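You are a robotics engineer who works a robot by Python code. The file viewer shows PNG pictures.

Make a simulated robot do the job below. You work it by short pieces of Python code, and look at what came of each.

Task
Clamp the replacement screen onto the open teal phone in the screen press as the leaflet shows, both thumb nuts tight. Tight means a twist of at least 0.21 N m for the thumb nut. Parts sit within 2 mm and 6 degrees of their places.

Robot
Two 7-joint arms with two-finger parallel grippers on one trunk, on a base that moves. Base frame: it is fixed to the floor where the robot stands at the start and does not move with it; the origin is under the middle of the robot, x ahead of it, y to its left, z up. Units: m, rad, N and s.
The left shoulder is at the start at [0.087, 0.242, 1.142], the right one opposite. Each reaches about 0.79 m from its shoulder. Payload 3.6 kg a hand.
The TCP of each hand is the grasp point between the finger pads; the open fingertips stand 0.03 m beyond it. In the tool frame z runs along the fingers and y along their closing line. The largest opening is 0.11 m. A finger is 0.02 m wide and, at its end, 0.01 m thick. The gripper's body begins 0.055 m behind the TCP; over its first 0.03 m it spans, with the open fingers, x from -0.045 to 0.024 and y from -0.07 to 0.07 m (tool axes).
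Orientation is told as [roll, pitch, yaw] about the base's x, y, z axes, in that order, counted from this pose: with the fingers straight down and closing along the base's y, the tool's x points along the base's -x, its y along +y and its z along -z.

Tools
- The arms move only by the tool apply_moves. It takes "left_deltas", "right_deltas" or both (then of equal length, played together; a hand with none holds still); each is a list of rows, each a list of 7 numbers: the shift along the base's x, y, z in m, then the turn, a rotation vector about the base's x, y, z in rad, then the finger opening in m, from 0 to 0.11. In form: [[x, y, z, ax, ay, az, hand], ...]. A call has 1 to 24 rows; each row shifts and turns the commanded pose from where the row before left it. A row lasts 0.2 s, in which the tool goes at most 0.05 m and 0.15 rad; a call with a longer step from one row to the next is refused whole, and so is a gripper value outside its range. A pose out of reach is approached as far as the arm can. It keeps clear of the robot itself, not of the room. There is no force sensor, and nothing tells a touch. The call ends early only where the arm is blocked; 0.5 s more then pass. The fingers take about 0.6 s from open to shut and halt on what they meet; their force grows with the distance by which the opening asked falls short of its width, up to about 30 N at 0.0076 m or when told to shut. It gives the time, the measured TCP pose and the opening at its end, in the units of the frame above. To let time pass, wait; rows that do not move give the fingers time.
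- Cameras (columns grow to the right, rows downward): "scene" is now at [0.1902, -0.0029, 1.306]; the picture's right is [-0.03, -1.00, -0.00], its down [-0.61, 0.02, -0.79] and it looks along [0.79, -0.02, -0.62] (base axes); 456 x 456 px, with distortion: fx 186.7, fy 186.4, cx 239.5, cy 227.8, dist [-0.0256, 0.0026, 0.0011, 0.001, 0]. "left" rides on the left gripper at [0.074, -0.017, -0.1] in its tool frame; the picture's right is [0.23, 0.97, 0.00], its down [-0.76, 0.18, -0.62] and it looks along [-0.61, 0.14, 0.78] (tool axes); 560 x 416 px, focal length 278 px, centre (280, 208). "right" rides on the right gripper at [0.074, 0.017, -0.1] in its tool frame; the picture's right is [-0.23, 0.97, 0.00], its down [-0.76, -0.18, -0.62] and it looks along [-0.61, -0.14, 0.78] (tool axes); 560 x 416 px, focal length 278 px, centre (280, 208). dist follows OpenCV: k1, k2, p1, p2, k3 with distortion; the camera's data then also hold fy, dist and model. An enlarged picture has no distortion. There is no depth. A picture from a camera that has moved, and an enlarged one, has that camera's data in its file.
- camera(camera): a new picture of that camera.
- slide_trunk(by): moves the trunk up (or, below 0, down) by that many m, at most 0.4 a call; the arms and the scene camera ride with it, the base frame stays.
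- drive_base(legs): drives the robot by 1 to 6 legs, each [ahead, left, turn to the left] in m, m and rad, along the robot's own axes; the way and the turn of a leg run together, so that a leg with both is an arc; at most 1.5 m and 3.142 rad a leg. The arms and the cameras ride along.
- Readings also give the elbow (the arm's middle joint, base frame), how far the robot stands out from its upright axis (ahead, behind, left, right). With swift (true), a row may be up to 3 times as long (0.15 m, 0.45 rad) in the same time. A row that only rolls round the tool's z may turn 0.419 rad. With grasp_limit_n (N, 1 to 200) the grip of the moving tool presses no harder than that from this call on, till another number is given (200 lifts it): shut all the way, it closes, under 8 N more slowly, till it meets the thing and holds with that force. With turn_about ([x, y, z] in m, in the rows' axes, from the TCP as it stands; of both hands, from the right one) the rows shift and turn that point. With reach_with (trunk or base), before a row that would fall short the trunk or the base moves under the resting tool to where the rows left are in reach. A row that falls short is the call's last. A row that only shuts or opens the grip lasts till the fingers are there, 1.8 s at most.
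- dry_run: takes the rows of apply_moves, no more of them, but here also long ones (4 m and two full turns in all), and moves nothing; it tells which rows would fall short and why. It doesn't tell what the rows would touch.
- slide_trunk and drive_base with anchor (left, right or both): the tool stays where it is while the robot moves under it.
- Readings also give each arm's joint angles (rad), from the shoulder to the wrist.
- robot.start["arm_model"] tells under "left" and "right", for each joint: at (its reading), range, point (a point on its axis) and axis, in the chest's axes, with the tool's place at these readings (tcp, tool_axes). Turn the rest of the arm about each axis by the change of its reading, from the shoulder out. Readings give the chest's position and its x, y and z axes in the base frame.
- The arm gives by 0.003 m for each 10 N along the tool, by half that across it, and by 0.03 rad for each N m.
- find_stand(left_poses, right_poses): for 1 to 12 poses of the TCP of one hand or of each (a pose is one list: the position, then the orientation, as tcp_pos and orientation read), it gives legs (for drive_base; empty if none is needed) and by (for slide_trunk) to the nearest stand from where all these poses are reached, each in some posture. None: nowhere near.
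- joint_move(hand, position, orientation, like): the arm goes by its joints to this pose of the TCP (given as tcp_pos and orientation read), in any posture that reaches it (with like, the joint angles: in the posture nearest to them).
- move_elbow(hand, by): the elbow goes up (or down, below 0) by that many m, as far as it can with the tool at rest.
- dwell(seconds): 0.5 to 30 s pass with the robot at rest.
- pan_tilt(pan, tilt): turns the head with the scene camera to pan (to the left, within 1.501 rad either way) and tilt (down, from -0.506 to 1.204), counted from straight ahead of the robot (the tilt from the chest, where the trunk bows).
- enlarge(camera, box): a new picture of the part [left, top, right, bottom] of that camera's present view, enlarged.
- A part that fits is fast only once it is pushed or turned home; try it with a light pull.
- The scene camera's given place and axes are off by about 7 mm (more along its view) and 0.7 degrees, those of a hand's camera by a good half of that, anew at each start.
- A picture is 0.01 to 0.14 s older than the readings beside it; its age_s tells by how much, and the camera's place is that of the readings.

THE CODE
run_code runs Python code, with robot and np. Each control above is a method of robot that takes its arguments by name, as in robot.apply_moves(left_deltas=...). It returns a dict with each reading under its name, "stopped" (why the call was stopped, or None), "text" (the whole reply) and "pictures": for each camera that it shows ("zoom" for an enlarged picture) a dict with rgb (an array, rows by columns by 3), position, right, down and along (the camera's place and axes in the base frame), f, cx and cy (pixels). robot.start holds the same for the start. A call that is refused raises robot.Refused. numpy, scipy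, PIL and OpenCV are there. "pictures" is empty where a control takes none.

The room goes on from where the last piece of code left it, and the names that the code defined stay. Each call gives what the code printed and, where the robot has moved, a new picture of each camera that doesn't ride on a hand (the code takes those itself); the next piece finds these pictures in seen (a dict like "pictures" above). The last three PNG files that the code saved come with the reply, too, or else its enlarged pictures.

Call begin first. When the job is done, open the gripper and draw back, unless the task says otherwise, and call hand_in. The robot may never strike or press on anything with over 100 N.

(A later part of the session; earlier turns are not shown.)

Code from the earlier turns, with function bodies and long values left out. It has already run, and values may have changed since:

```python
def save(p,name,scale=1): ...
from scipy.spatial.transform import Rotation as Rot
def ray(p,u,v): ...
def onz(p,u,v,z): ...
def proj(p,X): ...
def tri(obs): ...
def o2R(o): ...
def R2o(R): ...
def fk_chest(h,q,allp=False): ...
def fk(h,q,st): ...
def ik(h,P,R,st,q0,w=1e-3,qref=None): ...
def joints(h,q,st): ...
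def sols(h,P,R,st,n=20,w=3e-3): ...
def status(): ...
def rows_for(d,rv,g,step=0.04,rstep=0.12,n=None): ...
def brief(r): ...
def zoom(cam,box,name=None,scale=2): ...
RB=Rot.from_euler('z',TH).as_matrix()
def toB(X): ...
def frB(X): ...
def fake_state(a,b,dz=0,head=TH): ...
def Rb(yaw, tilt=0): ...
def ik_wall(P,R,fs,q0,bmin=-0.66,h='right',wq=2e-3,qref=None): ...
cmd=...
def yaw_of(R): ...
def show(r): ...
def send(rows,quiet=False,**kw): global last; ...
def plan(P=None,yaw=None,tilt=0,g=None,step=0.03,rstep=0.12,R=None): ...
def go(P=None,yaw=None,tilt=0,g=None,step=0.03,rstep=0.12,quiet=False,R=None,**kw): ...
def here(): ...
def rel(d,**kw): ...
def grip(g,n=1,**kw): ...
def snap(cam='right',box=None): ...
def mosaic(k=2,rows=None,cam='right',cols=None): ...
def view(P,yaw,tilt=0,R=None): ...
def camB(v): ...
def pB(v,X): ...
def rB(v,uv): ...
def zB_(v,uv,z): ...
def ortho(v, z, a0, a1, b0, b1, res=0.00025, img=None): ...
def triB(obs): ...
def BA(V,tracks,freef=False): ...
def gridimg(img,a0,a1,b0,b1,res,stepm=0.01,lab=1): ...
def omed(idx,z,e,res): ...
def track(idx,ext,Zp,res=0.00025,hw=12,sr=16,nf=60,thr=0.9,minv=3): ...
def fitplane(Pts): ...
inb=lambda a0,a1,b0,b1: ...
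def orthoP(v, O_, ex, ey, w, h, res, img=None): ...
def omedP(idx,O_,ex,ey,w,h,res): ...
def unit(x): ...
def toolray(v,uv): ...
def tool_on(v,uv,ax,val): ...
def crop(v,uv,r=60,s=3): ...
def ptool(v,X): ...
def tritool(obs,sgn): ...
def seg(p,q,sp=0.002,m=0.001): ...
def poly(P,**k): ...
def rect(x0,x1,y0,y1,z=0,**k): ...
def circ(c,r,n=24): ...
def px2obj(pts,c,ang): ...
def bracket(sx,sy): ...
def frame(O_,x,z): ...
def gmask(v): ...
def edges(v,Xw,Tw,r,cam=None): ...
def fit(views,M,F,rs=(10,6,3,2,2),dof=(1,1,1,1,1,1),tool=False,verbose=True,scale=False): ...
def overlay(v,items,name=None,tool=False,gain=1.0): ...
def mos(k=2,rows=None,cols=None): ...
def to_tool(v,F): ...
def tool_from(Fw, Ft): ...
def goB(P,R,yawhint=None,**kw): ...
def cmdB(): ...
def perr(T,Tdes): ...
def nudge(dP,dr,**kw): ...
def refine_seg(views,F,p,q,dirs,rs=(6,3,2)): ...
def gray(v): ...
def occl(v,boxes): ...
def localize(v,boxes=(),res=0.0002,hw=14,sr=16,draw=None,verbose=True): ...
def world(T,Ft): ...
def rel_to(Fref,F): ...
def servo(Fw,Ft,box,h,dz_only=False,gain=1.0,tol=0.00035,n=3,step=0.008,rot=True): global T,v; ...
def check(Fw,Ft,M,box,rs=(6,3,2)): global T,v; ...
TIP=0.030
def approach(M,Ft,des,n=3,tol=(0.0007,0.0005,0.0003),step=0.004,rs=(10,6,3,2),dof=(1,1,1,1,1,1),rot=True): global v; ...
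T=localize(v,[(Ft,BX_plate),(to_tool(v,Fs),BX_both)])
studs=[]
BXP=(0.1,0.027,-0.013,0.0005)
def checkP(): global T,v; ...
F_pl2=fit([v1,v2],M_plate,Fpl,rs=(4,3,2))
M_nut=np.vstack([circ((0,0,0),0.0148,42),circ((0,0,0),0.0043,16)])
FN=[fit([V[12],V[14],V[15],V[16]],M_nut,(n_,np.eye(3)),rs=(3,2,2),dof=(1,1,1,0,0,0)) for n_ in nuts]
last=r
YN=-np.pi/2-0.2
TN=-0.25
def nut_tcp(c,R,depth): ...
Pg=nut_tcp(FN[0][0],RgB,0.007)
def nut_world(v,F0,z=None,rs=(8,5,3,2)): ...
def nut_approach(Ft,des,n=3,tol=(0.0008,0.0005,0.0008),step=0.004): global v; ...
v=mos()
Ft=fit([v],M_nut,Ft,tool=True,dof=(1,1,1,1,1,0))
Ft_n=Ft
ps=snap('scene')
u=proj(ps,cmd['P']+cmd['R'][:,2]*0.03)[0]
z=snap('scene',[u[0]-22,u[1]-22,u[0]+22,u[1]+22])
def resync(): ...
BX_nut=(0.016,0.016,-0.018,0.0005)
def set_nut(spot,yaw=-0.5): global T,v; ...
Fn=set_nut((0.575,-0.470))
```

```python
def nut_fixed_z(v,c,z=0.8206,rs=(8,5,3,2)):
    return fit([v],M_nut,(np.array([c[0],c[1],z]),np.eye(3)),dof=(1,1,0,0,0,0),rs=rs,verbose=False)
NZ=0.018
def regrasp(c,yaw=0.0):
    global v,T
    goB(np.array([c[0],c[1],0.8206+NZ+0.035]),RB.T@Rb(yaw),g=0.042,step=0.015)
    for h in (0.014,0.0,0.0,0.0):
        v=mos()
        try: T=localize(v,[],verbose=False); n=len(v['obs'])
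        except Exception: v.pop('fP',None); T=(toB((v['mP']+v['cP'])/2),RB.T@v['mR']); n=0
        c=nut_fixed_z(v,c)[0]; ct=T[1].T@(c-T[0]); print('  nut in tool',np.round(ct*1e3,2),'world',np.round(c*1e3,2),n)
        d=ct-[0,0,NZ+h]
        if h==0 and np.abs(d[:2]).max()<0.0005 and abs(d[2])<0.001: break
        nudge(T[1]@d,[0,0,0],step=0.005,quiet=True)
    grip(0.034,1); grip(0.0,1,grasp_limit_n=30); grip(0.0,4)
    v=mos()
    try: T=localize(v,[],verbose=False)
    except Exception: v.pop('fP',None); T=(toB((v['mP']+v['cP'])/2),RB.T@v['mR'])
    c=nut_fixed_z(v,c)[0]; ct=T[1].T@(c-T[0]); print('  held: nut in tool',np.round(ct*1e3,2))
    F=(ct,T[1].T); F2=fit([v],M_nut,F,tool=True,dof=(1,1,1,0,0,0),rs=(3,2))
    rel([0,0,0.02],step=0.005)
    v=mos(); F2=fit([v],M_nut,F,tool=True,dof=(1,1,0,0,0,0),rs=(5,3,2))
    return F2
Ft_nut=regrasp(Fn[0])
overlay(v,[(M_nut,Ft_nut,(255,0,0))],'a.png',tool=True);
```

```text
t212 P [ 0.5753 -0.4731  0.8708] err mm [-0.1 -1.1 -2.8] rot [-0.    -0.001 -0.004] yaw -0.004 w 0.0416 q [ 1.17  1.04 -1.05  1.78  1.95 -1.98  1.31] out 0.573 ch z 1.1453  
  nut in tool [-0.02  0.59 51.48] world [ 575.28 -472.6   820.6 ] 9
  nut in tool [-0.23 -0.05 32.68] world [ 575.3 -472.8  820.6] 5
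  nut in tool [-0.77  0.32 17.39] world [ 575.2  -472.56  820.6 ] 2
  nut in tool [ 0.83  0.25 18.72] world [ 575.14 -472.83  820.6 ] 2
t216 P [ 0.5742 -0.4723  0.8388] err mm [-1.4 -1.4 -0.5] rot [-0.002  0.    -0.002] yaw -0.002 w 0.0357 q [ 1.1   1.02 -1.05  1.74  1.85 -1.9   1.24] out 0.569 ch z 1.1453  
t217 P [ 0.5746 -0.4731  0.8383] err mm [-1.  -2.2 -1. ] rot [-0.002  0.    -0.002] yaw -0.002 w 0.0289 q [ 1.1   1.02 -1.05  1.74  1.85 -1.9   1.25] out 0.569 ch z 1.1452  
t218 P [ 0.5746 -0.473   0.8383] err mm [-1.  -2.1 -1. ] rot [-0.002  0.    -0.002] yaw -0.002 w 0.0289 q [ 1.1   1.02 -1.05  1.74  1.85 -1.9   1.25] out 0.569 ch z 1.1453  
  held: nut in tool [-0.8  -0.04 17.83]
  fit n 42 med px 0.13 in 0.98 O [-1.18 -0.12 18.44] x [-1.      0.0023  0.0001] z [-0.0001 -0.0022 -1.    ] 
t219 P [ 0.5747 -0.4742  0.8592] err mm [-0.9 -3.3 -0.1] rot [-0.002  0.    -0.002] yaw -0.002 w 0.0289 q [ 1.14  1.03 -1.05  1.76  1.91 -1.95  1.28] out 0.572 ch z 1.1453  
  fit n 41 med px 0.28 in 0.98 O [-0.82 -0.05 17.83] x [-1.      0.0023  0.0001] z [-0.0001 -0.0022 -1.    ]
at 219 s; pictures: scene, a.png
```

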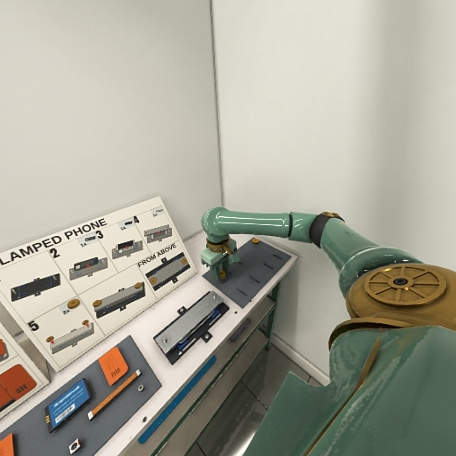

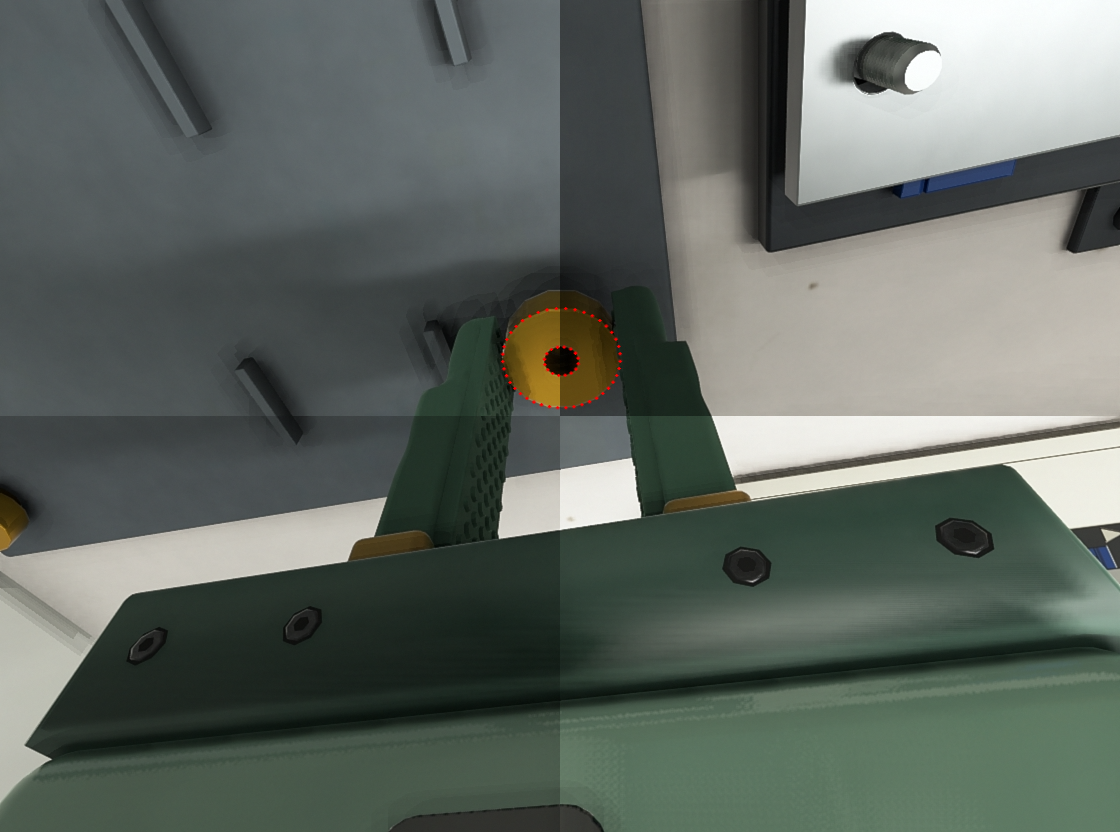

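```python
Ft_nut=(np.array([-0.0009,-0.00005,0.018]),np.diag([-1.,1,-1]))
NH=0.0175
def loc(v,extra=()):
    return localize(v,[(to_tool(v,F_pl2),BXP)]+list(extra),verbose=False)
def nut_servo(S,ztop,n=4,tol=0.0003,gain=0.7,step=0.005):
    global v,T
    for i in range(n+1):
        v=mos(); T=loc(v,[(Ft_nut,BX_nut)]); c=T[0]+T[1]@Ft_nut[0]; e=c-[S[0],S[1],ztop]
        print('  nut-stud mm',np.round(e*1e3,2),'tilt',np.round(T[1][:2,2],4),'n',len(v['obs']),'z-cmd %.2f'%((T[0][2]-here()[2])*1e3))
        if i==n or (np.abs(e[:2]).max()<tol and abs(e[2])<0.001): break
        rel(-e*[gain if np.abs(e[:2]).max()<0.001 else 1]*np.array([1,1,0])-e*[0,0,1],step=step,quiet=True)
    return e
rel([0,0,0.045],step=0.015)
go((0.53,-0.33,0.905),1.8,step=0.025)
S=studs[0]
go((S[0],S[1],0.905),4.6,step=0.025)
nut_servo(S,0.847+NH+0.003)
save(v,'a.png')
robot.pan_tilt(pan=-0.3,tilt=0.95)
def scene_at(P,name='c.png',h=22):
    ps=snap('scene'); u=proj(ps,frB(P))[0]; z=snap('scene',[u[0]-h,u[1]-h,u[0]+h,u[1]+h]); 
    if name: save(z,name,2)
    return z
scene_at(S+[0,0,0.005]);
```

```text
t220 P [ 0.574  -0.4739  0.9026] err mm [-1.6 -3.  -1.7] rot [ 0.001  0.001 -0.004] yaw -0.004 w 0.0289 q [ 1.25  1.06 -1.07  1.8   2.05 -2.06  1.36] out 0.576 ch z 1.1453  
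t224 P [ 0.5287 -0.3322  0.9037] err mm [-1.3 -2.2 -1.3] rot [-0.003  0.     0.001] yaw 1.801 w 0.0289 q [ 1.2   0.79 -1.05  2.05  2.12 -2.33  0.17] out 0.518 ch z 1.1462  
t229 P [ 0.5312 -0.2312  0.9038] err mm [ 1.  -1.4 -1.2] rot [ 0.005 -0.002 -0.005] yaw -1.688 w 0.0289 q [ 1.23  0.48 -1.1   1.95  2.14 -2.47 -2.35] out 0.431 ch z 1.146  
  nut-stud mm [ 0.63 -2.52 18.15] tilt [0.0025 0.0047] n 16 z-cmd -1.35
  nut-stud mm [-0.28  0.94  0.38] tilt [0.0071 0.0015] n 10 z-cmd -0.97
  nut-stud mm [-0.64  0.41 -0.38] tilt [0.0072 0.0012] n 10 z-cmd -1.35
  nut-stud mm [ 0.63 -0.31  0.24] tilt [0.0049 0.0016] n 11 z-cmd -1.11
  nut-stud mm [ 0.56 -0.21  0.19] tilt [0.0072 0.0013] n 11 z-cmd -0.92
at 232 s; pictures: scene, a.png, c.png
```

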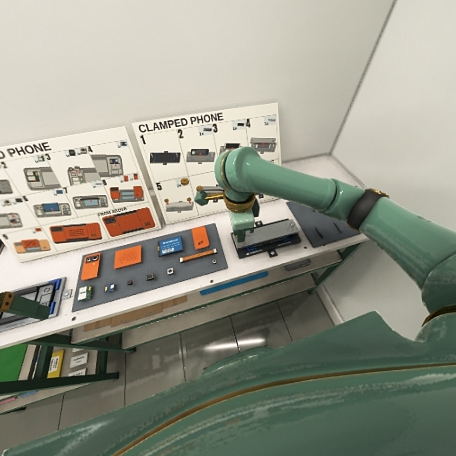

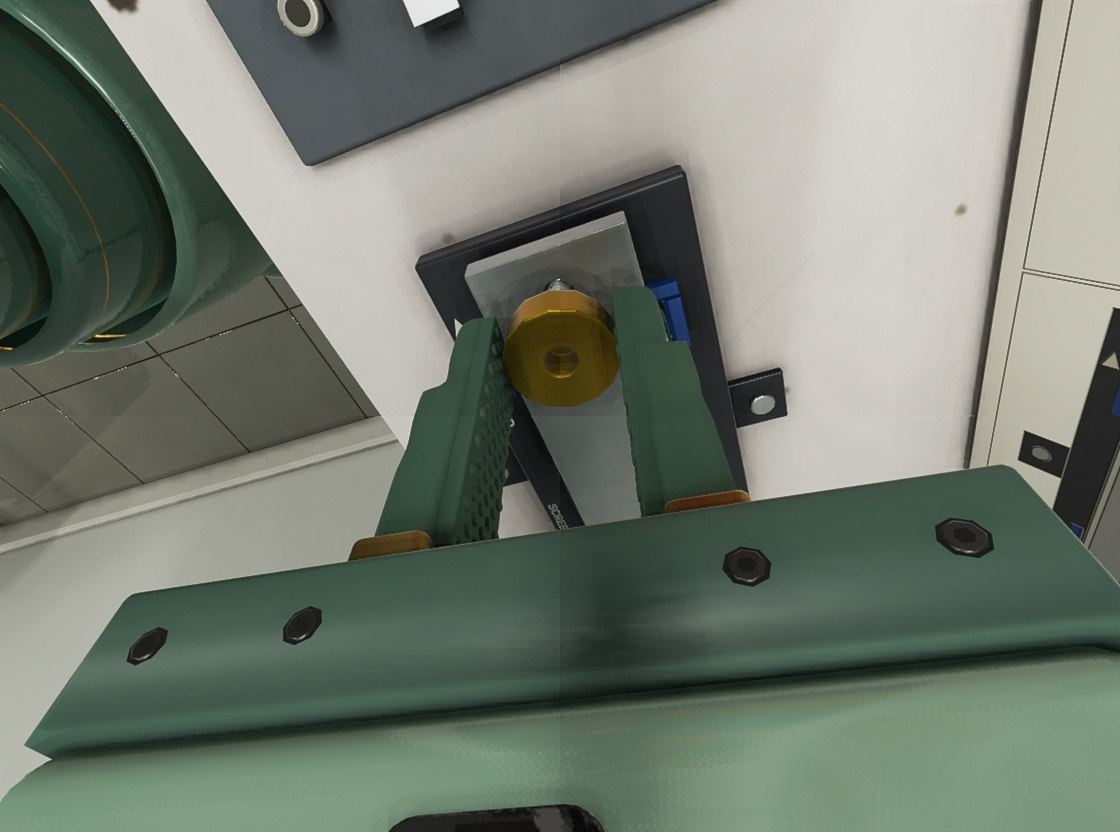

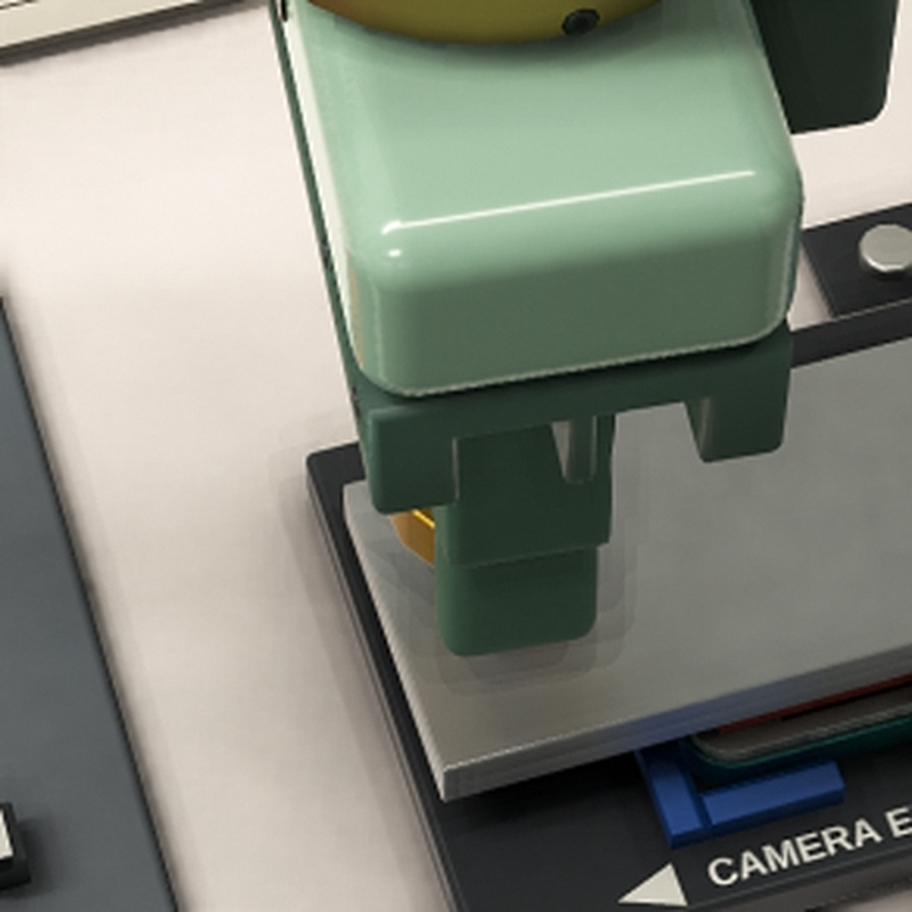

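```python
def nut_state(S,label=''):
    global v,T
    v=mos(); T=loc(v,[(Ft_nut,BX_nut)]); F=fit([v],M_nut,Ft_nut,tool=True,dof=(1,1,1,0,0,0),rs=(5,3,2),verbose=False)
    c=T[0]+T[1]@Ft_nut[0]; e=c-[S[0],S[1],0.847+NH]; dz=(T[0][2]-here()[2])
    print(label,' nut-stud mm',np.round(e*1e3,2),'z-cmd %.2f'%(dz*1e3),'in-hand',np.round(F[0]*1e3,2),'n',len(v['obs']),'w',last['right_gripper_width'],'j7 %.2f'%last['right_joint angles'][6]); return e,dz
e=np.array([0.00056,-0.0002,0])
for i in range(8):
    rel(np.r_[-e[:2]*0.5,-0.0015],step=0.001,quiet=True); e,dz=nut_state(S)
    if dz>0.0008: break
save(v,'a.png')
```

```text
nut-stud mm [0.72 0.18 1.99] z-cmd -0.62 in-hand [-1.72 -0.29 19.38] n 11 w 0.0289 j7 -2.38
  nut-stud mm [-0.25 -0.08  0.28] z-cmd -0.83 in-hand [-1.64 -0.27 19.25] n 11 w 0.0289 j7 -2.39
  nut-stud mm [ 0.17 -0.04 -0.35] z-cmd 0.04 in-hand [-2.03 -0.33 19.81] n 10 w 0.0289 j7 -2.39
  nut-stud mm [-0.13 -0.92 -2.06] z-cmd -0.17 in-hand [-1.82 -0.29 19.54] n 10 w 0.0289 j7 -2.39
  nut-stud mm [-0.58 -0.22 -2.5 ] z-cmd 0.89 in-hand [-1.77 -0.28 19.46] n 11 w 0.0289 j7 -2.39
at 235 s; pictures: scene, a.png
```

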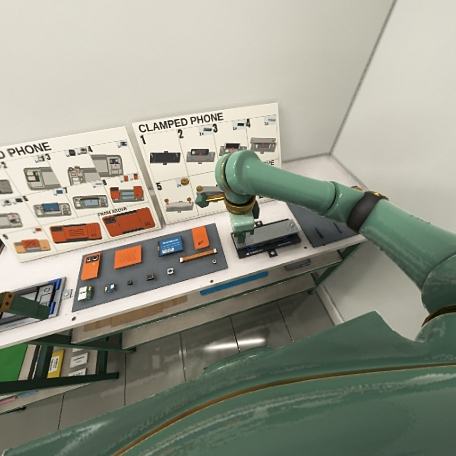

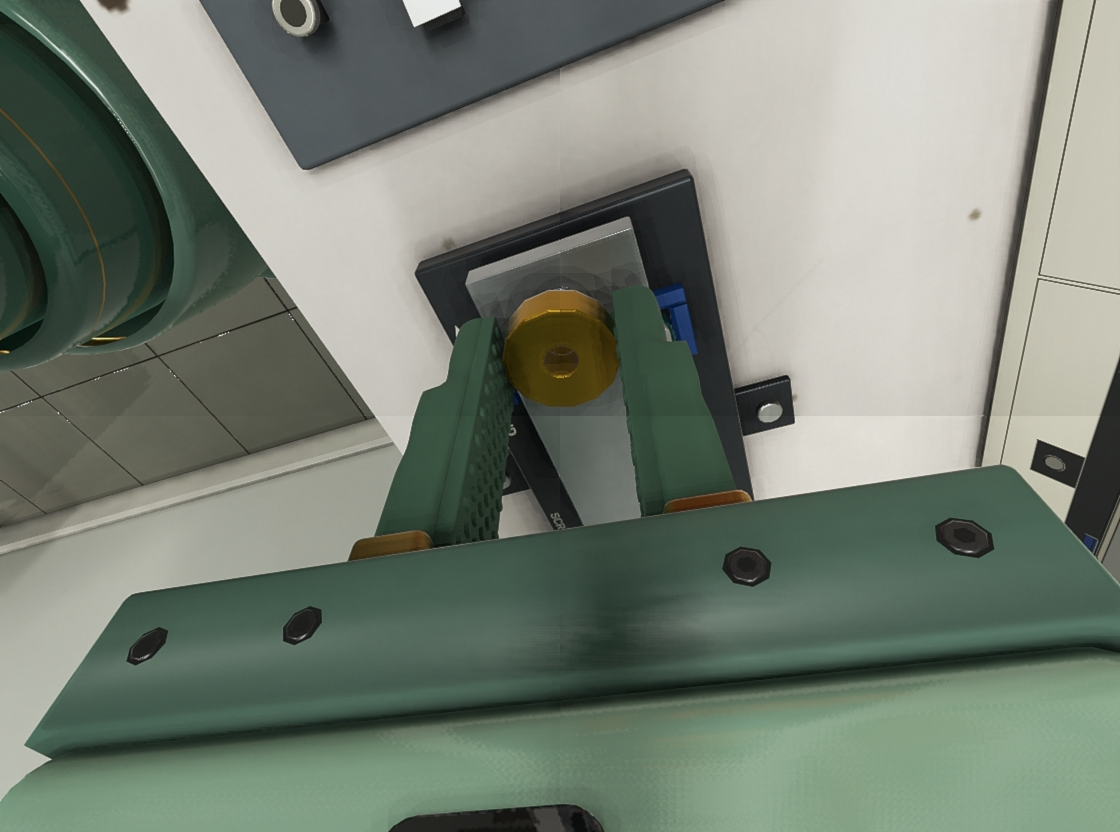

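```python
for i in range(6):
    rel(np.r_[-e[:2]*0.3,-0.001],step=0.001,quiet=True); e,dz=nut_state(S)
    if dz>0.0016: break
save(v,'a.png')
```

```text
nut-stud mm [ 0.04  0.01 -4.73] z-cmd -0.34 in-hand [-1.76 -0.29 19.45] n 9 w 0.0289 j7 -2.40
  nut-stud mm [ 0.59 -0.03 -5.05] z-cmd 0.34 in-hand [-1.74 -0.29 19.45] n 11 w 0.0289 j7 -2.40
  nut-stud mm [-0.06  0.6  -5.81] z-cmd 0.58 in-hand [-2.33 -0.35 20.23] n 10 w 0.0289 j7 -2.40
  nut-stud mm [ 0.48  0.63 -7.44] z-cmd -0.05 in-hand [-1.72 -0.3  19.4 ] n 11 w 0.0289 j7 -2.41
  nut-stud mm [ 0.19  0.1  -8.55] z-cmd -0.16 in-hand [-1.69 -0.3  19.38] n 10 w 0.0289 j7 -2.41
  nut-stud mm [-0.1   0.35 -8.76] z-cmd 0.63 in-hand [-1.54 -0.28 19.14] n 11 w 0.0289 j7 -2.41
at 239 s; pictures: scene, a.png
```

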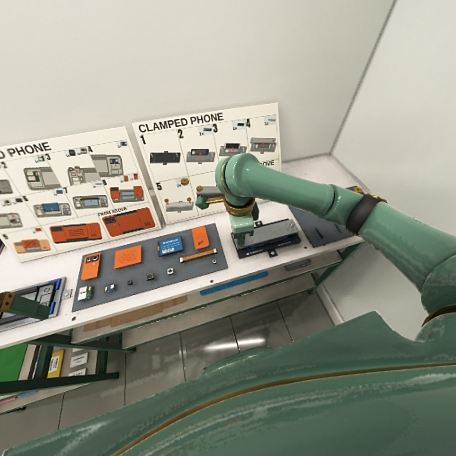

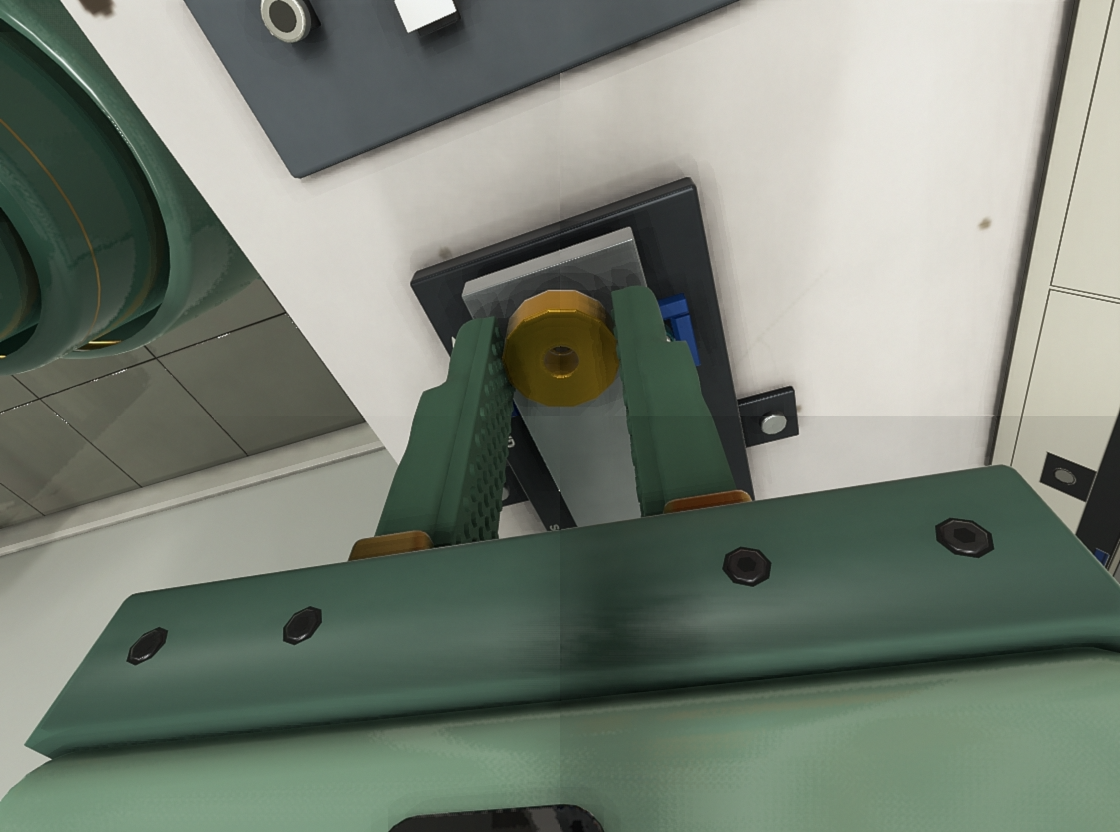

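```python
for i in range(7):
    rel(np.r_[-e[:2]*0.3,-0.001],step=0.001,quiet=True); e,dz=nut_state(S)
    if dz>0.0016: break
save(v,'a.png')
```

```text
nut-stud mm [ -0.6   -0.12 -10.83] z-cmd -0.44 in-hand [-1.65 -0.3  19.31] n 9 w 0.0289 j7 -2.41
  nut-stud mm [ -0.03  -0.13 -11.46] z-cmd -0.07 in-hand [-1.71 -0.3  19.4 ] n 10 w 0.0289 j7 -2.42
  nut-stud mm [ -0.09   0.03 -11.4 ] z-cmd 0.99 in-hand [-1.89 -0.32 19.66] n 10 w 0.0289 j7 -2.42
  nut-stud mm [  0.33   0.33 -12.91] z-cmd 0.48 in-hand [-1.86 -0.32 19.62] n 9 w 0.0289 j7 -2.42
  nut-stud mm [  0.09   0.34 -13.78] z-cmd 0.60 in-hand [-1.7  -0.28 19.56] n 9 w 0.0289 j7 -2.42
  nut-stud mm [  0.08   0.3  -13.75] z-cmd 1.63 in-hand [-1.66 -0.27 19.51] n 9 w 0.0289 j7 -2.43
at 243 s; pictures: scene, a.png
```

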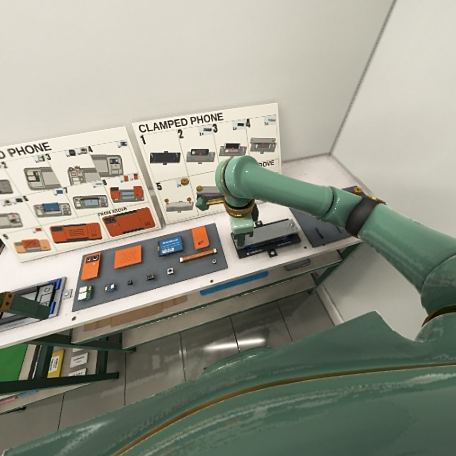

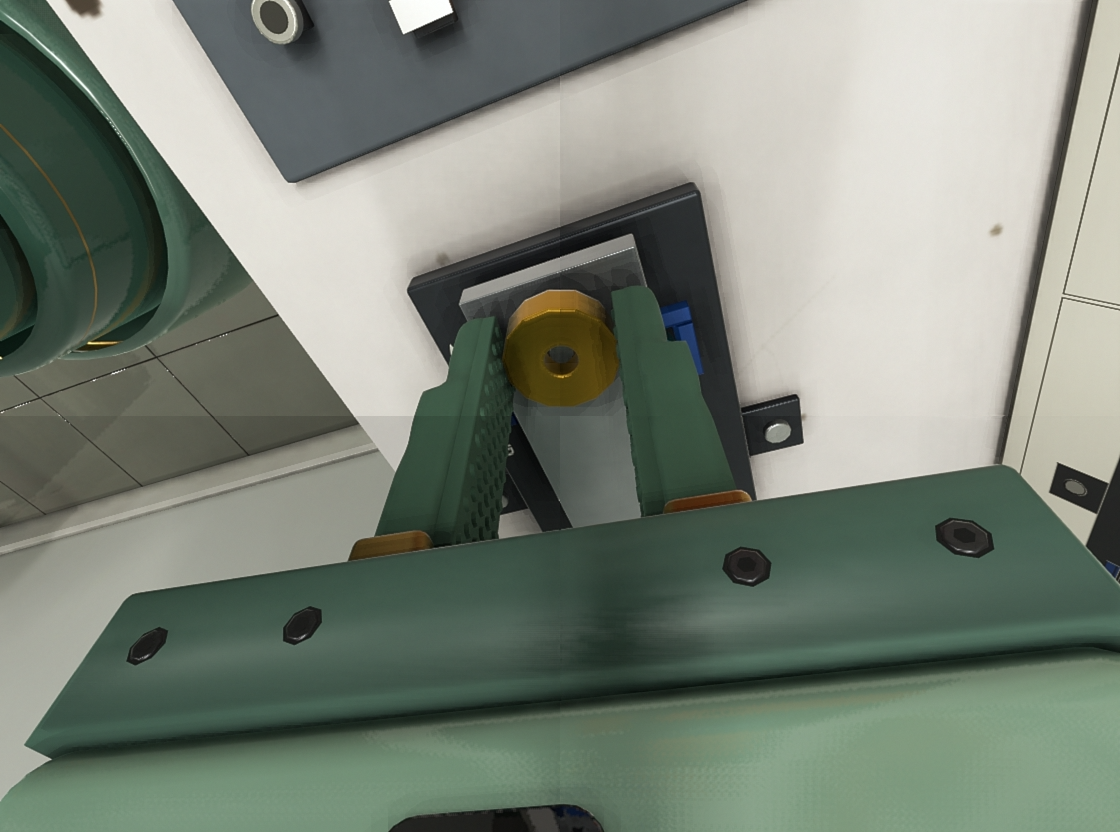

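```python
def spin(ang,dz=0.0,pivot=None,rstep=0.2,quiet=True):
    "turn about the vertical through the tool point `pivot`"
    n=int(np.ceil(abs(ang)/rstep)); rows=[]; R=cmd['R'].copy(); pv=np.zeros(3) if pivot is None else np.array(pivot)
    for i in range(n):
        R2=Rot.from_euler('z',ang/n).as_matrix()@R; d=R@pv-R2@pv; d[2]+=dz/n; rows.append(list(d)+[0,0,ang/n,cmd['g']]); R=R2
    return send(rows,quiet=quiet)
def yawerr(T): return Rot.from_matrix(T[1]@cmdB()[1].T).as_rotvec()[2]
for i in range(4):
    spin(-1.28,-0.00015,pivot=Ft_nut[0]*[1,1,0]); e,dz=nut_state(S); print('     yaw err %.4f'%yawerr(T))
save(v,'a.png'); scene_at(S+[0,0,0.0]);
```

```text
nut-stud mm [ -0.19   0.1  -14.29] z-cmd 1.25 in-hand [-2.35 -0.32 20.18] n 27 w 0.0289 j7 -1.25
     yaw err 0.0030
  nut-stud mm [ -0.07   0.13 -14.75] z-cmd 0.93 in-hand [-2.23 -0.54 19.83] n 17 w 0.0289 j7 -0.03
     yaw err 0.0020
  nut-stud mm [  0.22   0.12 -14.71] z-cmd 1.13 in-hand [-1.4  -0.17 18.85] n 32 w 0.0289 j7 1.20
     yaw err -0.0022
  nut-stud mm [  0.18   0.1  -14.97] z-cmd 1.02 in-hand [-3.04 -0.52 21.04] n 49 w 0.0288 j7 2.45
     yaw err -0.0055
at 250 s; pictures: scene, a.png, c.png
```

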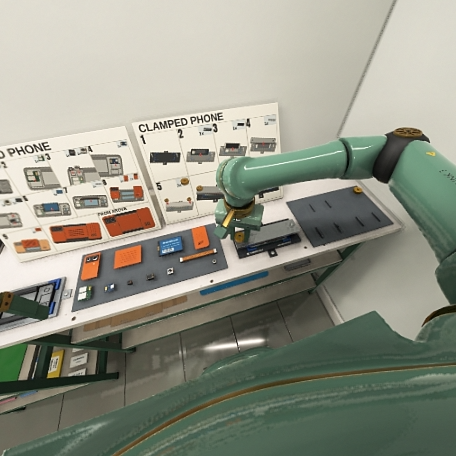

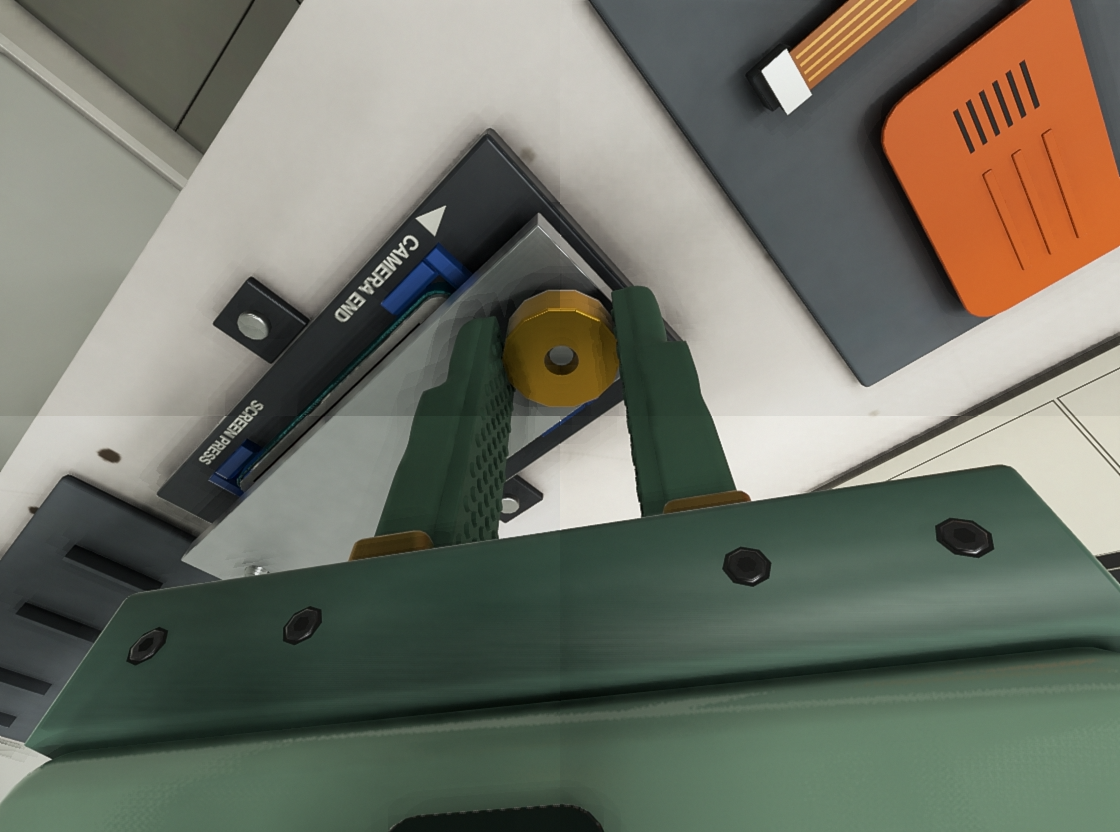

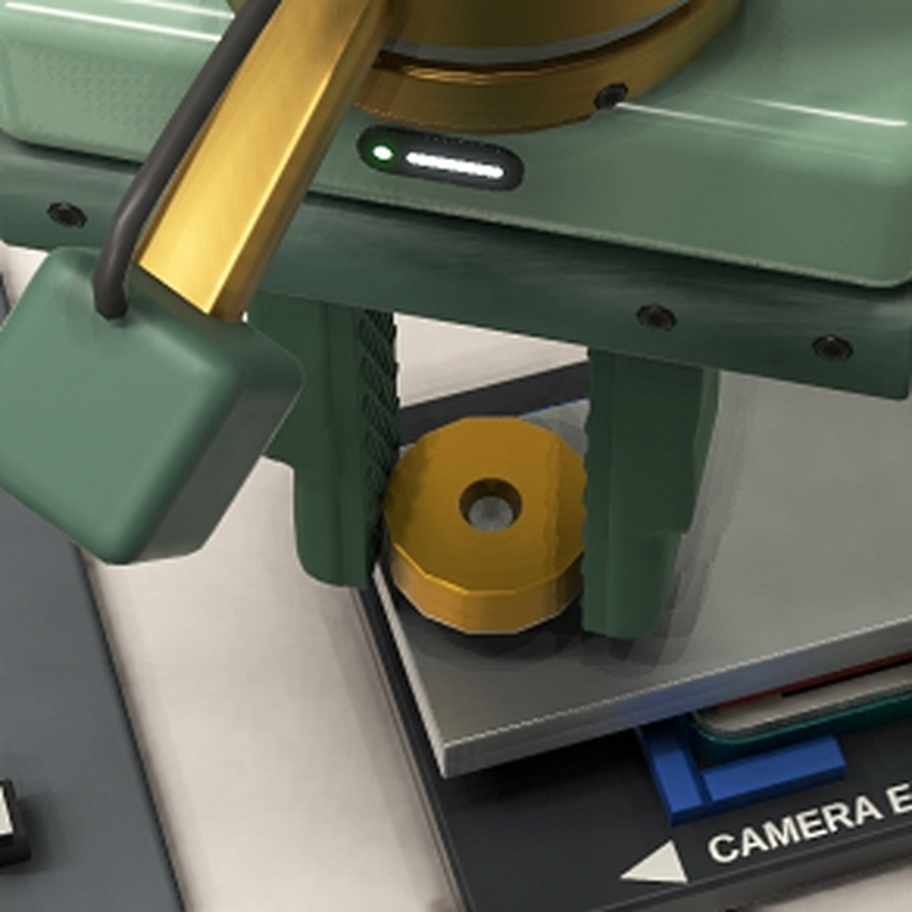

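```python
rel([0,0,0.003],step=0.001,quiet=True); e,dz=nut_state(S,'pull')
rel([0,0,-0.002],step=0.001,quiet=True); e,dz=nut_state(S,'back')
grip(0.042,2)
z=snap('right',[234,140,327,209]); save(z,'a.png',2)
rel([0,0,0.04],step=0.01)
```

```text
pull  nut-stud mm [  0.11   0.1  -14.95] z-cmd -1.96 in-hand [-3.11 -0.53 21.16] n 50 w 0.0288 j7 2.45
back  nut-stud mm [  0.19   0.09 -14.97] z-cmd 0.03 in-hand [-3.04 -0.52 21.06] n 49 w 0.0288 j7 2.44
t252 P [ 0.5299 -0.23    0.8667] err mm [ 1.7 -1.5 -0.8] rot [ 0.001 -0.004 -0.005] yaw -0.525 w 0.0419 q [ 1.62  0.55 -1.68  1.92  1.92 -1.73  2.45] out 0.44 ch z 1.1451  
t254 P [ 0.5296 -0.2307  0.9093] err mm [ 1.4 -2.1  1.8] rot [ 0.003 -0.005 -0.005] yaw -0.525 w 0.0419 q [ 1.72  0.56 -1.67  1.96  2.04 -1.78  2.48] out 0.443 ch z 1.1451
at 254 s; pictures: scene, a.png
```

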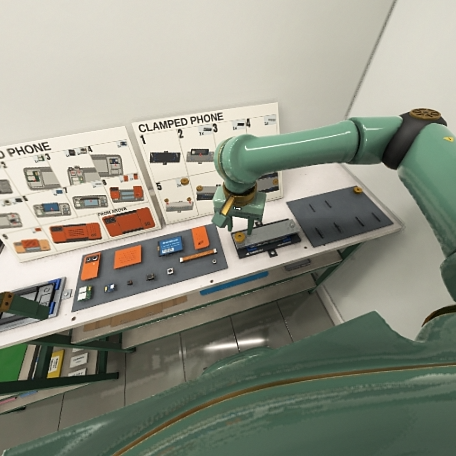

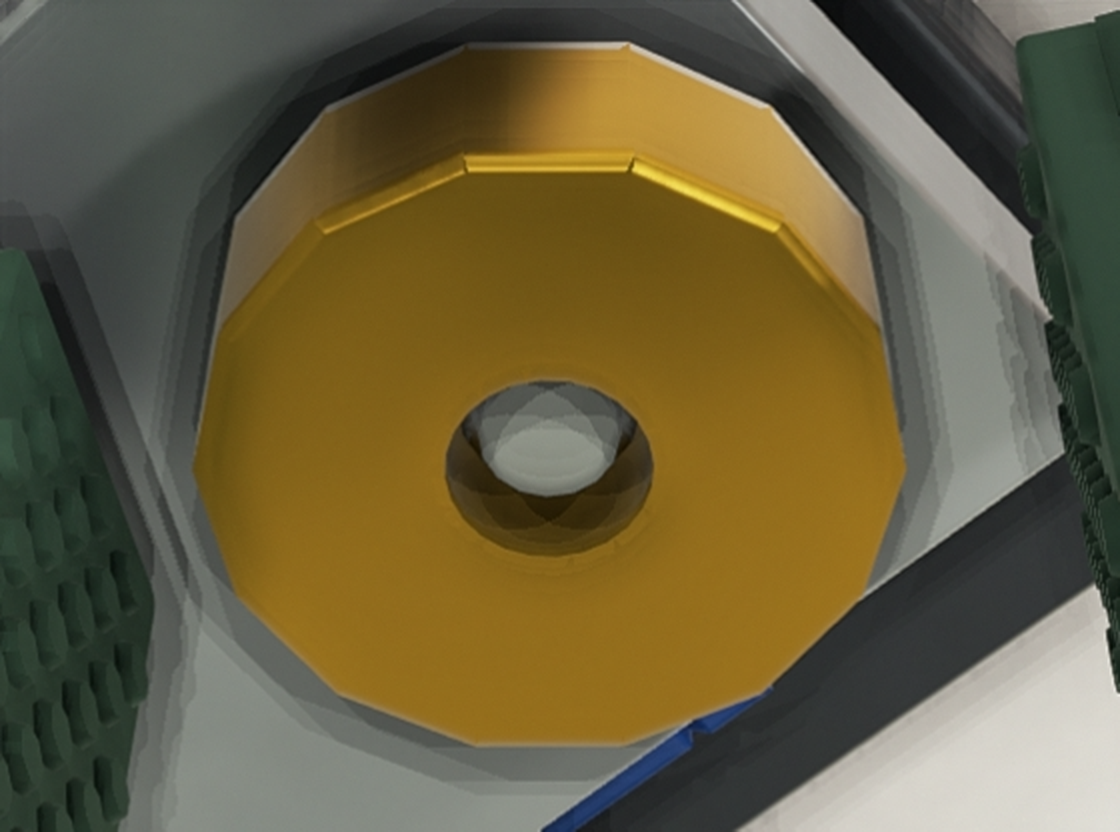

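```python
go((0.54,-0.46,0.925),-0.3)
r=robot.move_elbow(hand='right',by=1.03-last['right_elbow'][2]); last=r; show(r)
YN=-np.pi/2; TN=-0.28
go((0.60,-0.60,0.91),-1.2,TN*0.6)
RgB=RB.T@Rb(YN,TN)
Pg=nut_tcp(FN[1][0],RgB,0.008); print(Pg)
goB(Pg+[0,0.03,0.035],RgB,g=0.045)
goB(Pg+[0,0,0.018],RgB,step=0.008)
up_t=RgB.T@np.array([0,0,1.]); des=np.array([0,0,TIP])+up_t*0.008
v=mos(); Ft=fit([v],M_nut,to_tool(v,FN[1]),tool=True,dof=(1,1,1,0,0,0)); print(des-up_t*0.018)
overlay(v,[(M_nut,Ft,(255,0,0))],'a.png',tool=True);
```

```text
t256 P [ 0.5414 -0.4622  0.9246] err mm [ 1.4 -2.2 -0.4] rot [ 0.007  0.001 -0.002] yaw -0.302 w 0.0419 q [ 1.68  1.18 -1.56  1.96  2.11 -1.84  1.67] out 0.585 ch z 1.1451  
t257 P [ 0.5417 -0.4626  0.925 ] err mm [ 1.7 -2.6  0. ] rot [ 0.007  0.001 -0.003] yaw -0.303 w 0.0419 q [ 0.97  1.01 -0.65  1.96  2.23 -2.45  1.97] out 0.574 ch z 1.145  
t260 P [ 0.6006 -0.6026  0.9116] err mm [ 0.6 -2.6  1.6] rot [-0.    -0.    -0.002] yaw -1.202 w 0.0419 q [ 0.96  1.02 -0.56  1.57  1.84 -2.3   2.29] out 0.572 ch z 1.1451  
[ 0.6104 -0.7082  0.8413]
t261 P [ 0.6112 -0.6799  0.8758] err mm [ 0.8 -1.7 -0.5] rot [ 0.007 -0.002 -0.007] yaw -1.578 w 0.0447 q [ 0.97  0.96 -0.53  1.28  1.55 -2.18  2.34] out 0.581 ch z 1.1447  
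t262 P [ 0.6126 -0.7098  0.8591] err mm [ 2.2 -1.5 -0.2] rot [ 0.003 -0.001 -0.005] yaw -1.576 w 0.0447 q [ 0.97  0.95 -0.52  1.15  1.45 -2.06  2.17] out 0.61 ch z 1.1447  
  fit n 61 med px 0.27 in 0.92 O [ 4.51 -1.88 39.58] x [ 0.005   1.     -0.0004] z [-0.2735  0.001  -0.9619] 
[0.0028 0.     0.0396]
at 262 s; pictures: scene, a.png
```

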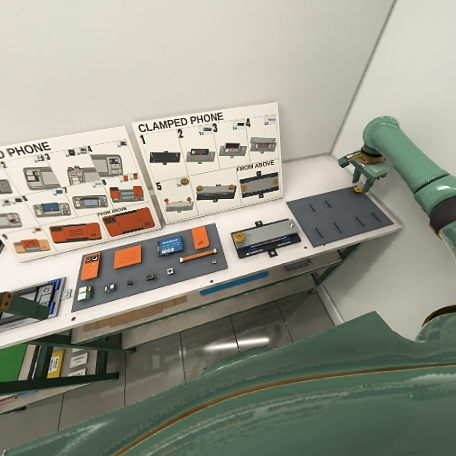

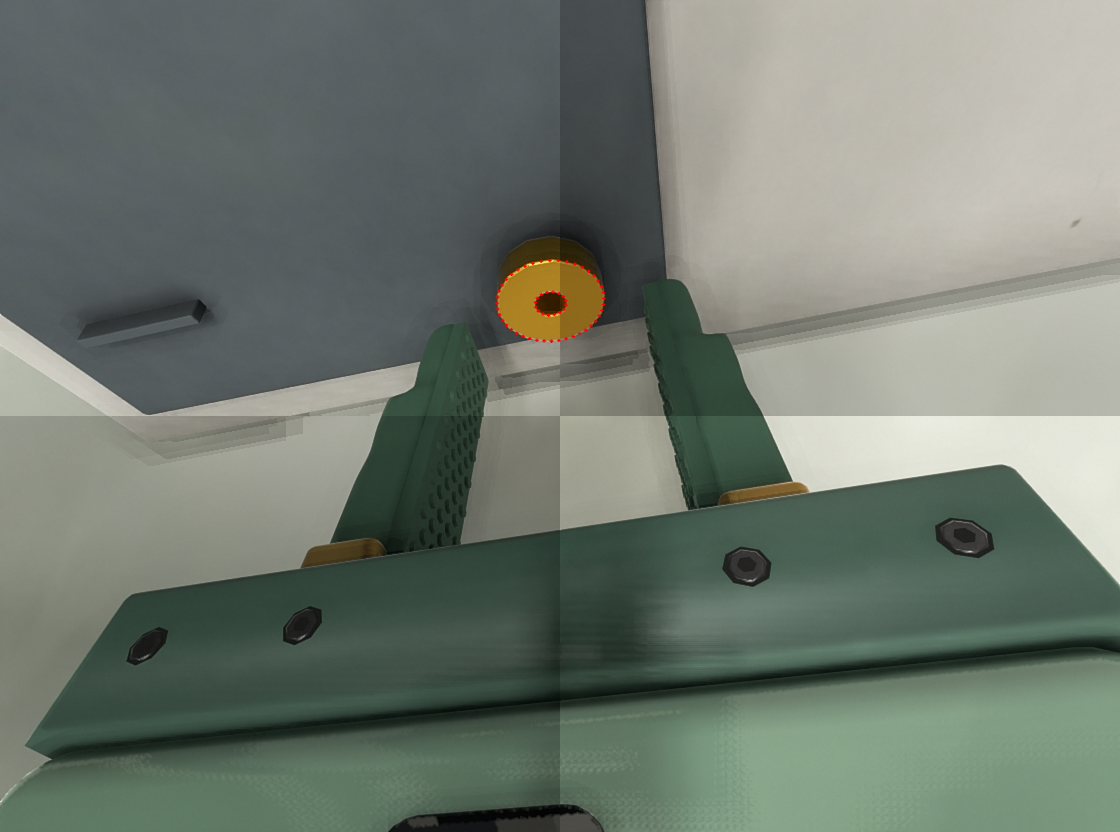

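```python
Ft=nut_approach(Ft,des,n=2,step=0.004)
grip(0.035,1); grip(0.0,1,grasp_limit_n=20); grip(0.0,5)
v=mos(); Ft=fit([v],M_nut,Ft,tool=True,dof=(1,1,1,0,0,0))
rel([0,0,0.003],step=0.0015)
rel([0,0.005,0.017],step=0.004)
v=mos(); Ft_n=fit([v],M_nut,Ft,tool=True,dof=(1,1,1,0,0,0))
assert 0.027<last['right_gripper_width']<0.031
go((0.59,-0.60,0.89),-1.1,TN,step=0.02)
Fn=set_nut((0.575,-0.470))
overlay(v,[(M_nut,Fn,(255,0,0))],'a.png');
```

```text
t263 P [ 0.6112 -0.7076  0.8419] err mm [ 2.7 -1.   1. ] rot [ 0.003 -0.001 -0.005] yaw -1.576 w 0.0447 q [ 0.94  0.94 -0.52  1.13  1.41 -2.    2.14] out 0.609 ch z 1.1447  
  fit n 61 med px 0.33 in 0.87 O [-1.44 -0.85 22.32] x [ 0.005   1.     -0.0004] z [-0.2735  0.001  -0.9619] 
t264 P [ 0.6092 -0.7085  0.8421] err mm [ 1.5 -2.7  1.5] rot [ 0.003 -0.002 -0.005] yaw -1.576 w 0.0447 q [ 0.94  0.94 -0.52  1.14  1.41 -2.    2.15] out 0.608 ch z 1.1447  
  fit n 61 med px 0.33 in 0.85 O [-2.14  0.71 21.88] x [ 0.005   1.     -0.0004] z [-0.2735  0.001  -0.9619] 
t264 P [ 0.6095 -0.7086  0.8416] err mm [ 1.8 -2.8  1. ] rot [ 0.001 -0.002 -0.007] yaw -1.578 w 0.0347 q [ 0.94  0.94 -0.52  1.14  1.41 -2.    2.15] out 0.608 ch z 1.1447  
t265 P [ 0.6097 -0.7086  0.842 ] err mm [ 2.1 -2.9  1.4] rot [ 0.003 -0.002 -0.004] yaw -1.575 w 0.0292 q [ 0.94  0.94 -0.52  1.14  1.41 -2.    2.15] out 0.608 ch z 1.1447  
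t266 P [ 0.6097 -0.7085  0.8421] err mm [ 2.  -2.7  1.5] rot [ 0.003 -0.002 -0.004] yaw -1.575 w 0.0292 q [ 0.94  0.94 -0.52  1.14  1.41 -2.    2.15] out 0.608 ch z 1.1447  
  fit n 44 med px 0.43 in 0.95 O [-3.38 -0.44 23.6 ] x [ 0.005   1.     -0.0004] z [-0.2735  0.001  -0.9619] 
t267 P [ 0.6092 -0.7086  0.8444] err mm [ 1.5 -2.8  0.8] rot [ 0.003 -0.002 -0.004] yaw -1.575 w 0.0292 q [ 0.94  0.94 -0.52  1.15  1.42 -2.02  2.16] out 0.608 ch z 1.1447  
t268 P [ 0.6092 -0.7025  0.8609] err mm [ 1.5 -1.7  0.3] rot [ 0.003 -0.002 -0.004] yaw -1.575 w 0.0292 q [ 0.96  0.96 -0.52  1.2   1.47 -2.09  2.22] out 0.602 ch z 1.1447  
  fit n 44 med px 0.36 in 0.98 O [-3.36 -0.36 23.49] x [ 0.005   1.     -0.0004] z [-0.2735  0.001  -0.9619] 
t270 P [ 0.5929 -0.6039  0.8895] err mm [ 2.9 -3.9 -0.5] rot [ 0.     0.003 -0.007] yaw -1.106 w 0.0292 q [ 0.85  1.05 -0.55  1.68  1.66 -2.18  2.18] out 0.579 ch z 1.1447  
  fit n 44 med px 0.24 in 1.00 O [-2.08 -0.01 21.09] x [ 0.005   1.     -0.0004] z [-0.2735  0.001  -0.9619] 
t272 P [ 0.5695 -0.4683  0.8723] err mm [ 1.4 -2.1  2. ] rot [ 0.007 -0.001 -0.   ] yaw -0.502 w 0.0292 q [ 0.76  0.96 -0.61  2.02  1.61 -2.15  1.92] out 0.566 ch z 1.1453  
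t273 P [ 0.5697 -0.4684  0.8462] err mm [ 1.6 -2.1  1.9] rot [ 0.01   0.002 -0.002] yaw -0.504 w 0.0292 q [ 0.7   0.93 -0.61  1.98  1.51 -2.07  1.86] out 0.561 ch z 1.1453  
  nut top [ 576.  -471.1  825.3] in hand [-2.3  -0.07 21.41] meas-cmd 1.9
  nut top [ 575.7 -470.8  821.9] in hand [-2.28 -0.07 21.39] meas-cmd 1.1
  nut top [ 575.7 -470.7  820.3] in hand [-2.31 -0.08 21.43] meas-cmd 1.8
  nut top [ 575.7 -470.7  820. ] in hand [-2.31 -0.08 21.42] meas-cmd 1.8
t276 P [ 0.5695 -0.4662  0.8395] err mm [ 1.3 -0.   0.4] rot [ 0.008  0.002 -0.   ] yaw -0.502 w 0.0453 q [ 0.7   0.92 -0.61  1.98  1.49 -2.05  1.85] out 0.56 ch z 1.1453  
t277 P [ 0.5702 -0.4675  0.8647] err mm [ 2.1 -1.2  0.6] rot [ 0.008  0.002 -0.   ] yaw -0.502 w 0.0453 q [ 0.74  0.94 -0.59  2.    1.58 -2.14  1.91] out 0.563 ch z 1.1451  
  fit n 61 med px 0.29 in 1.00 O [ 575.92 -470.07  820.24] x [1. 0. 0.] z [0. 0. 1.]
at 277 s; pictures: scene, a.png
```

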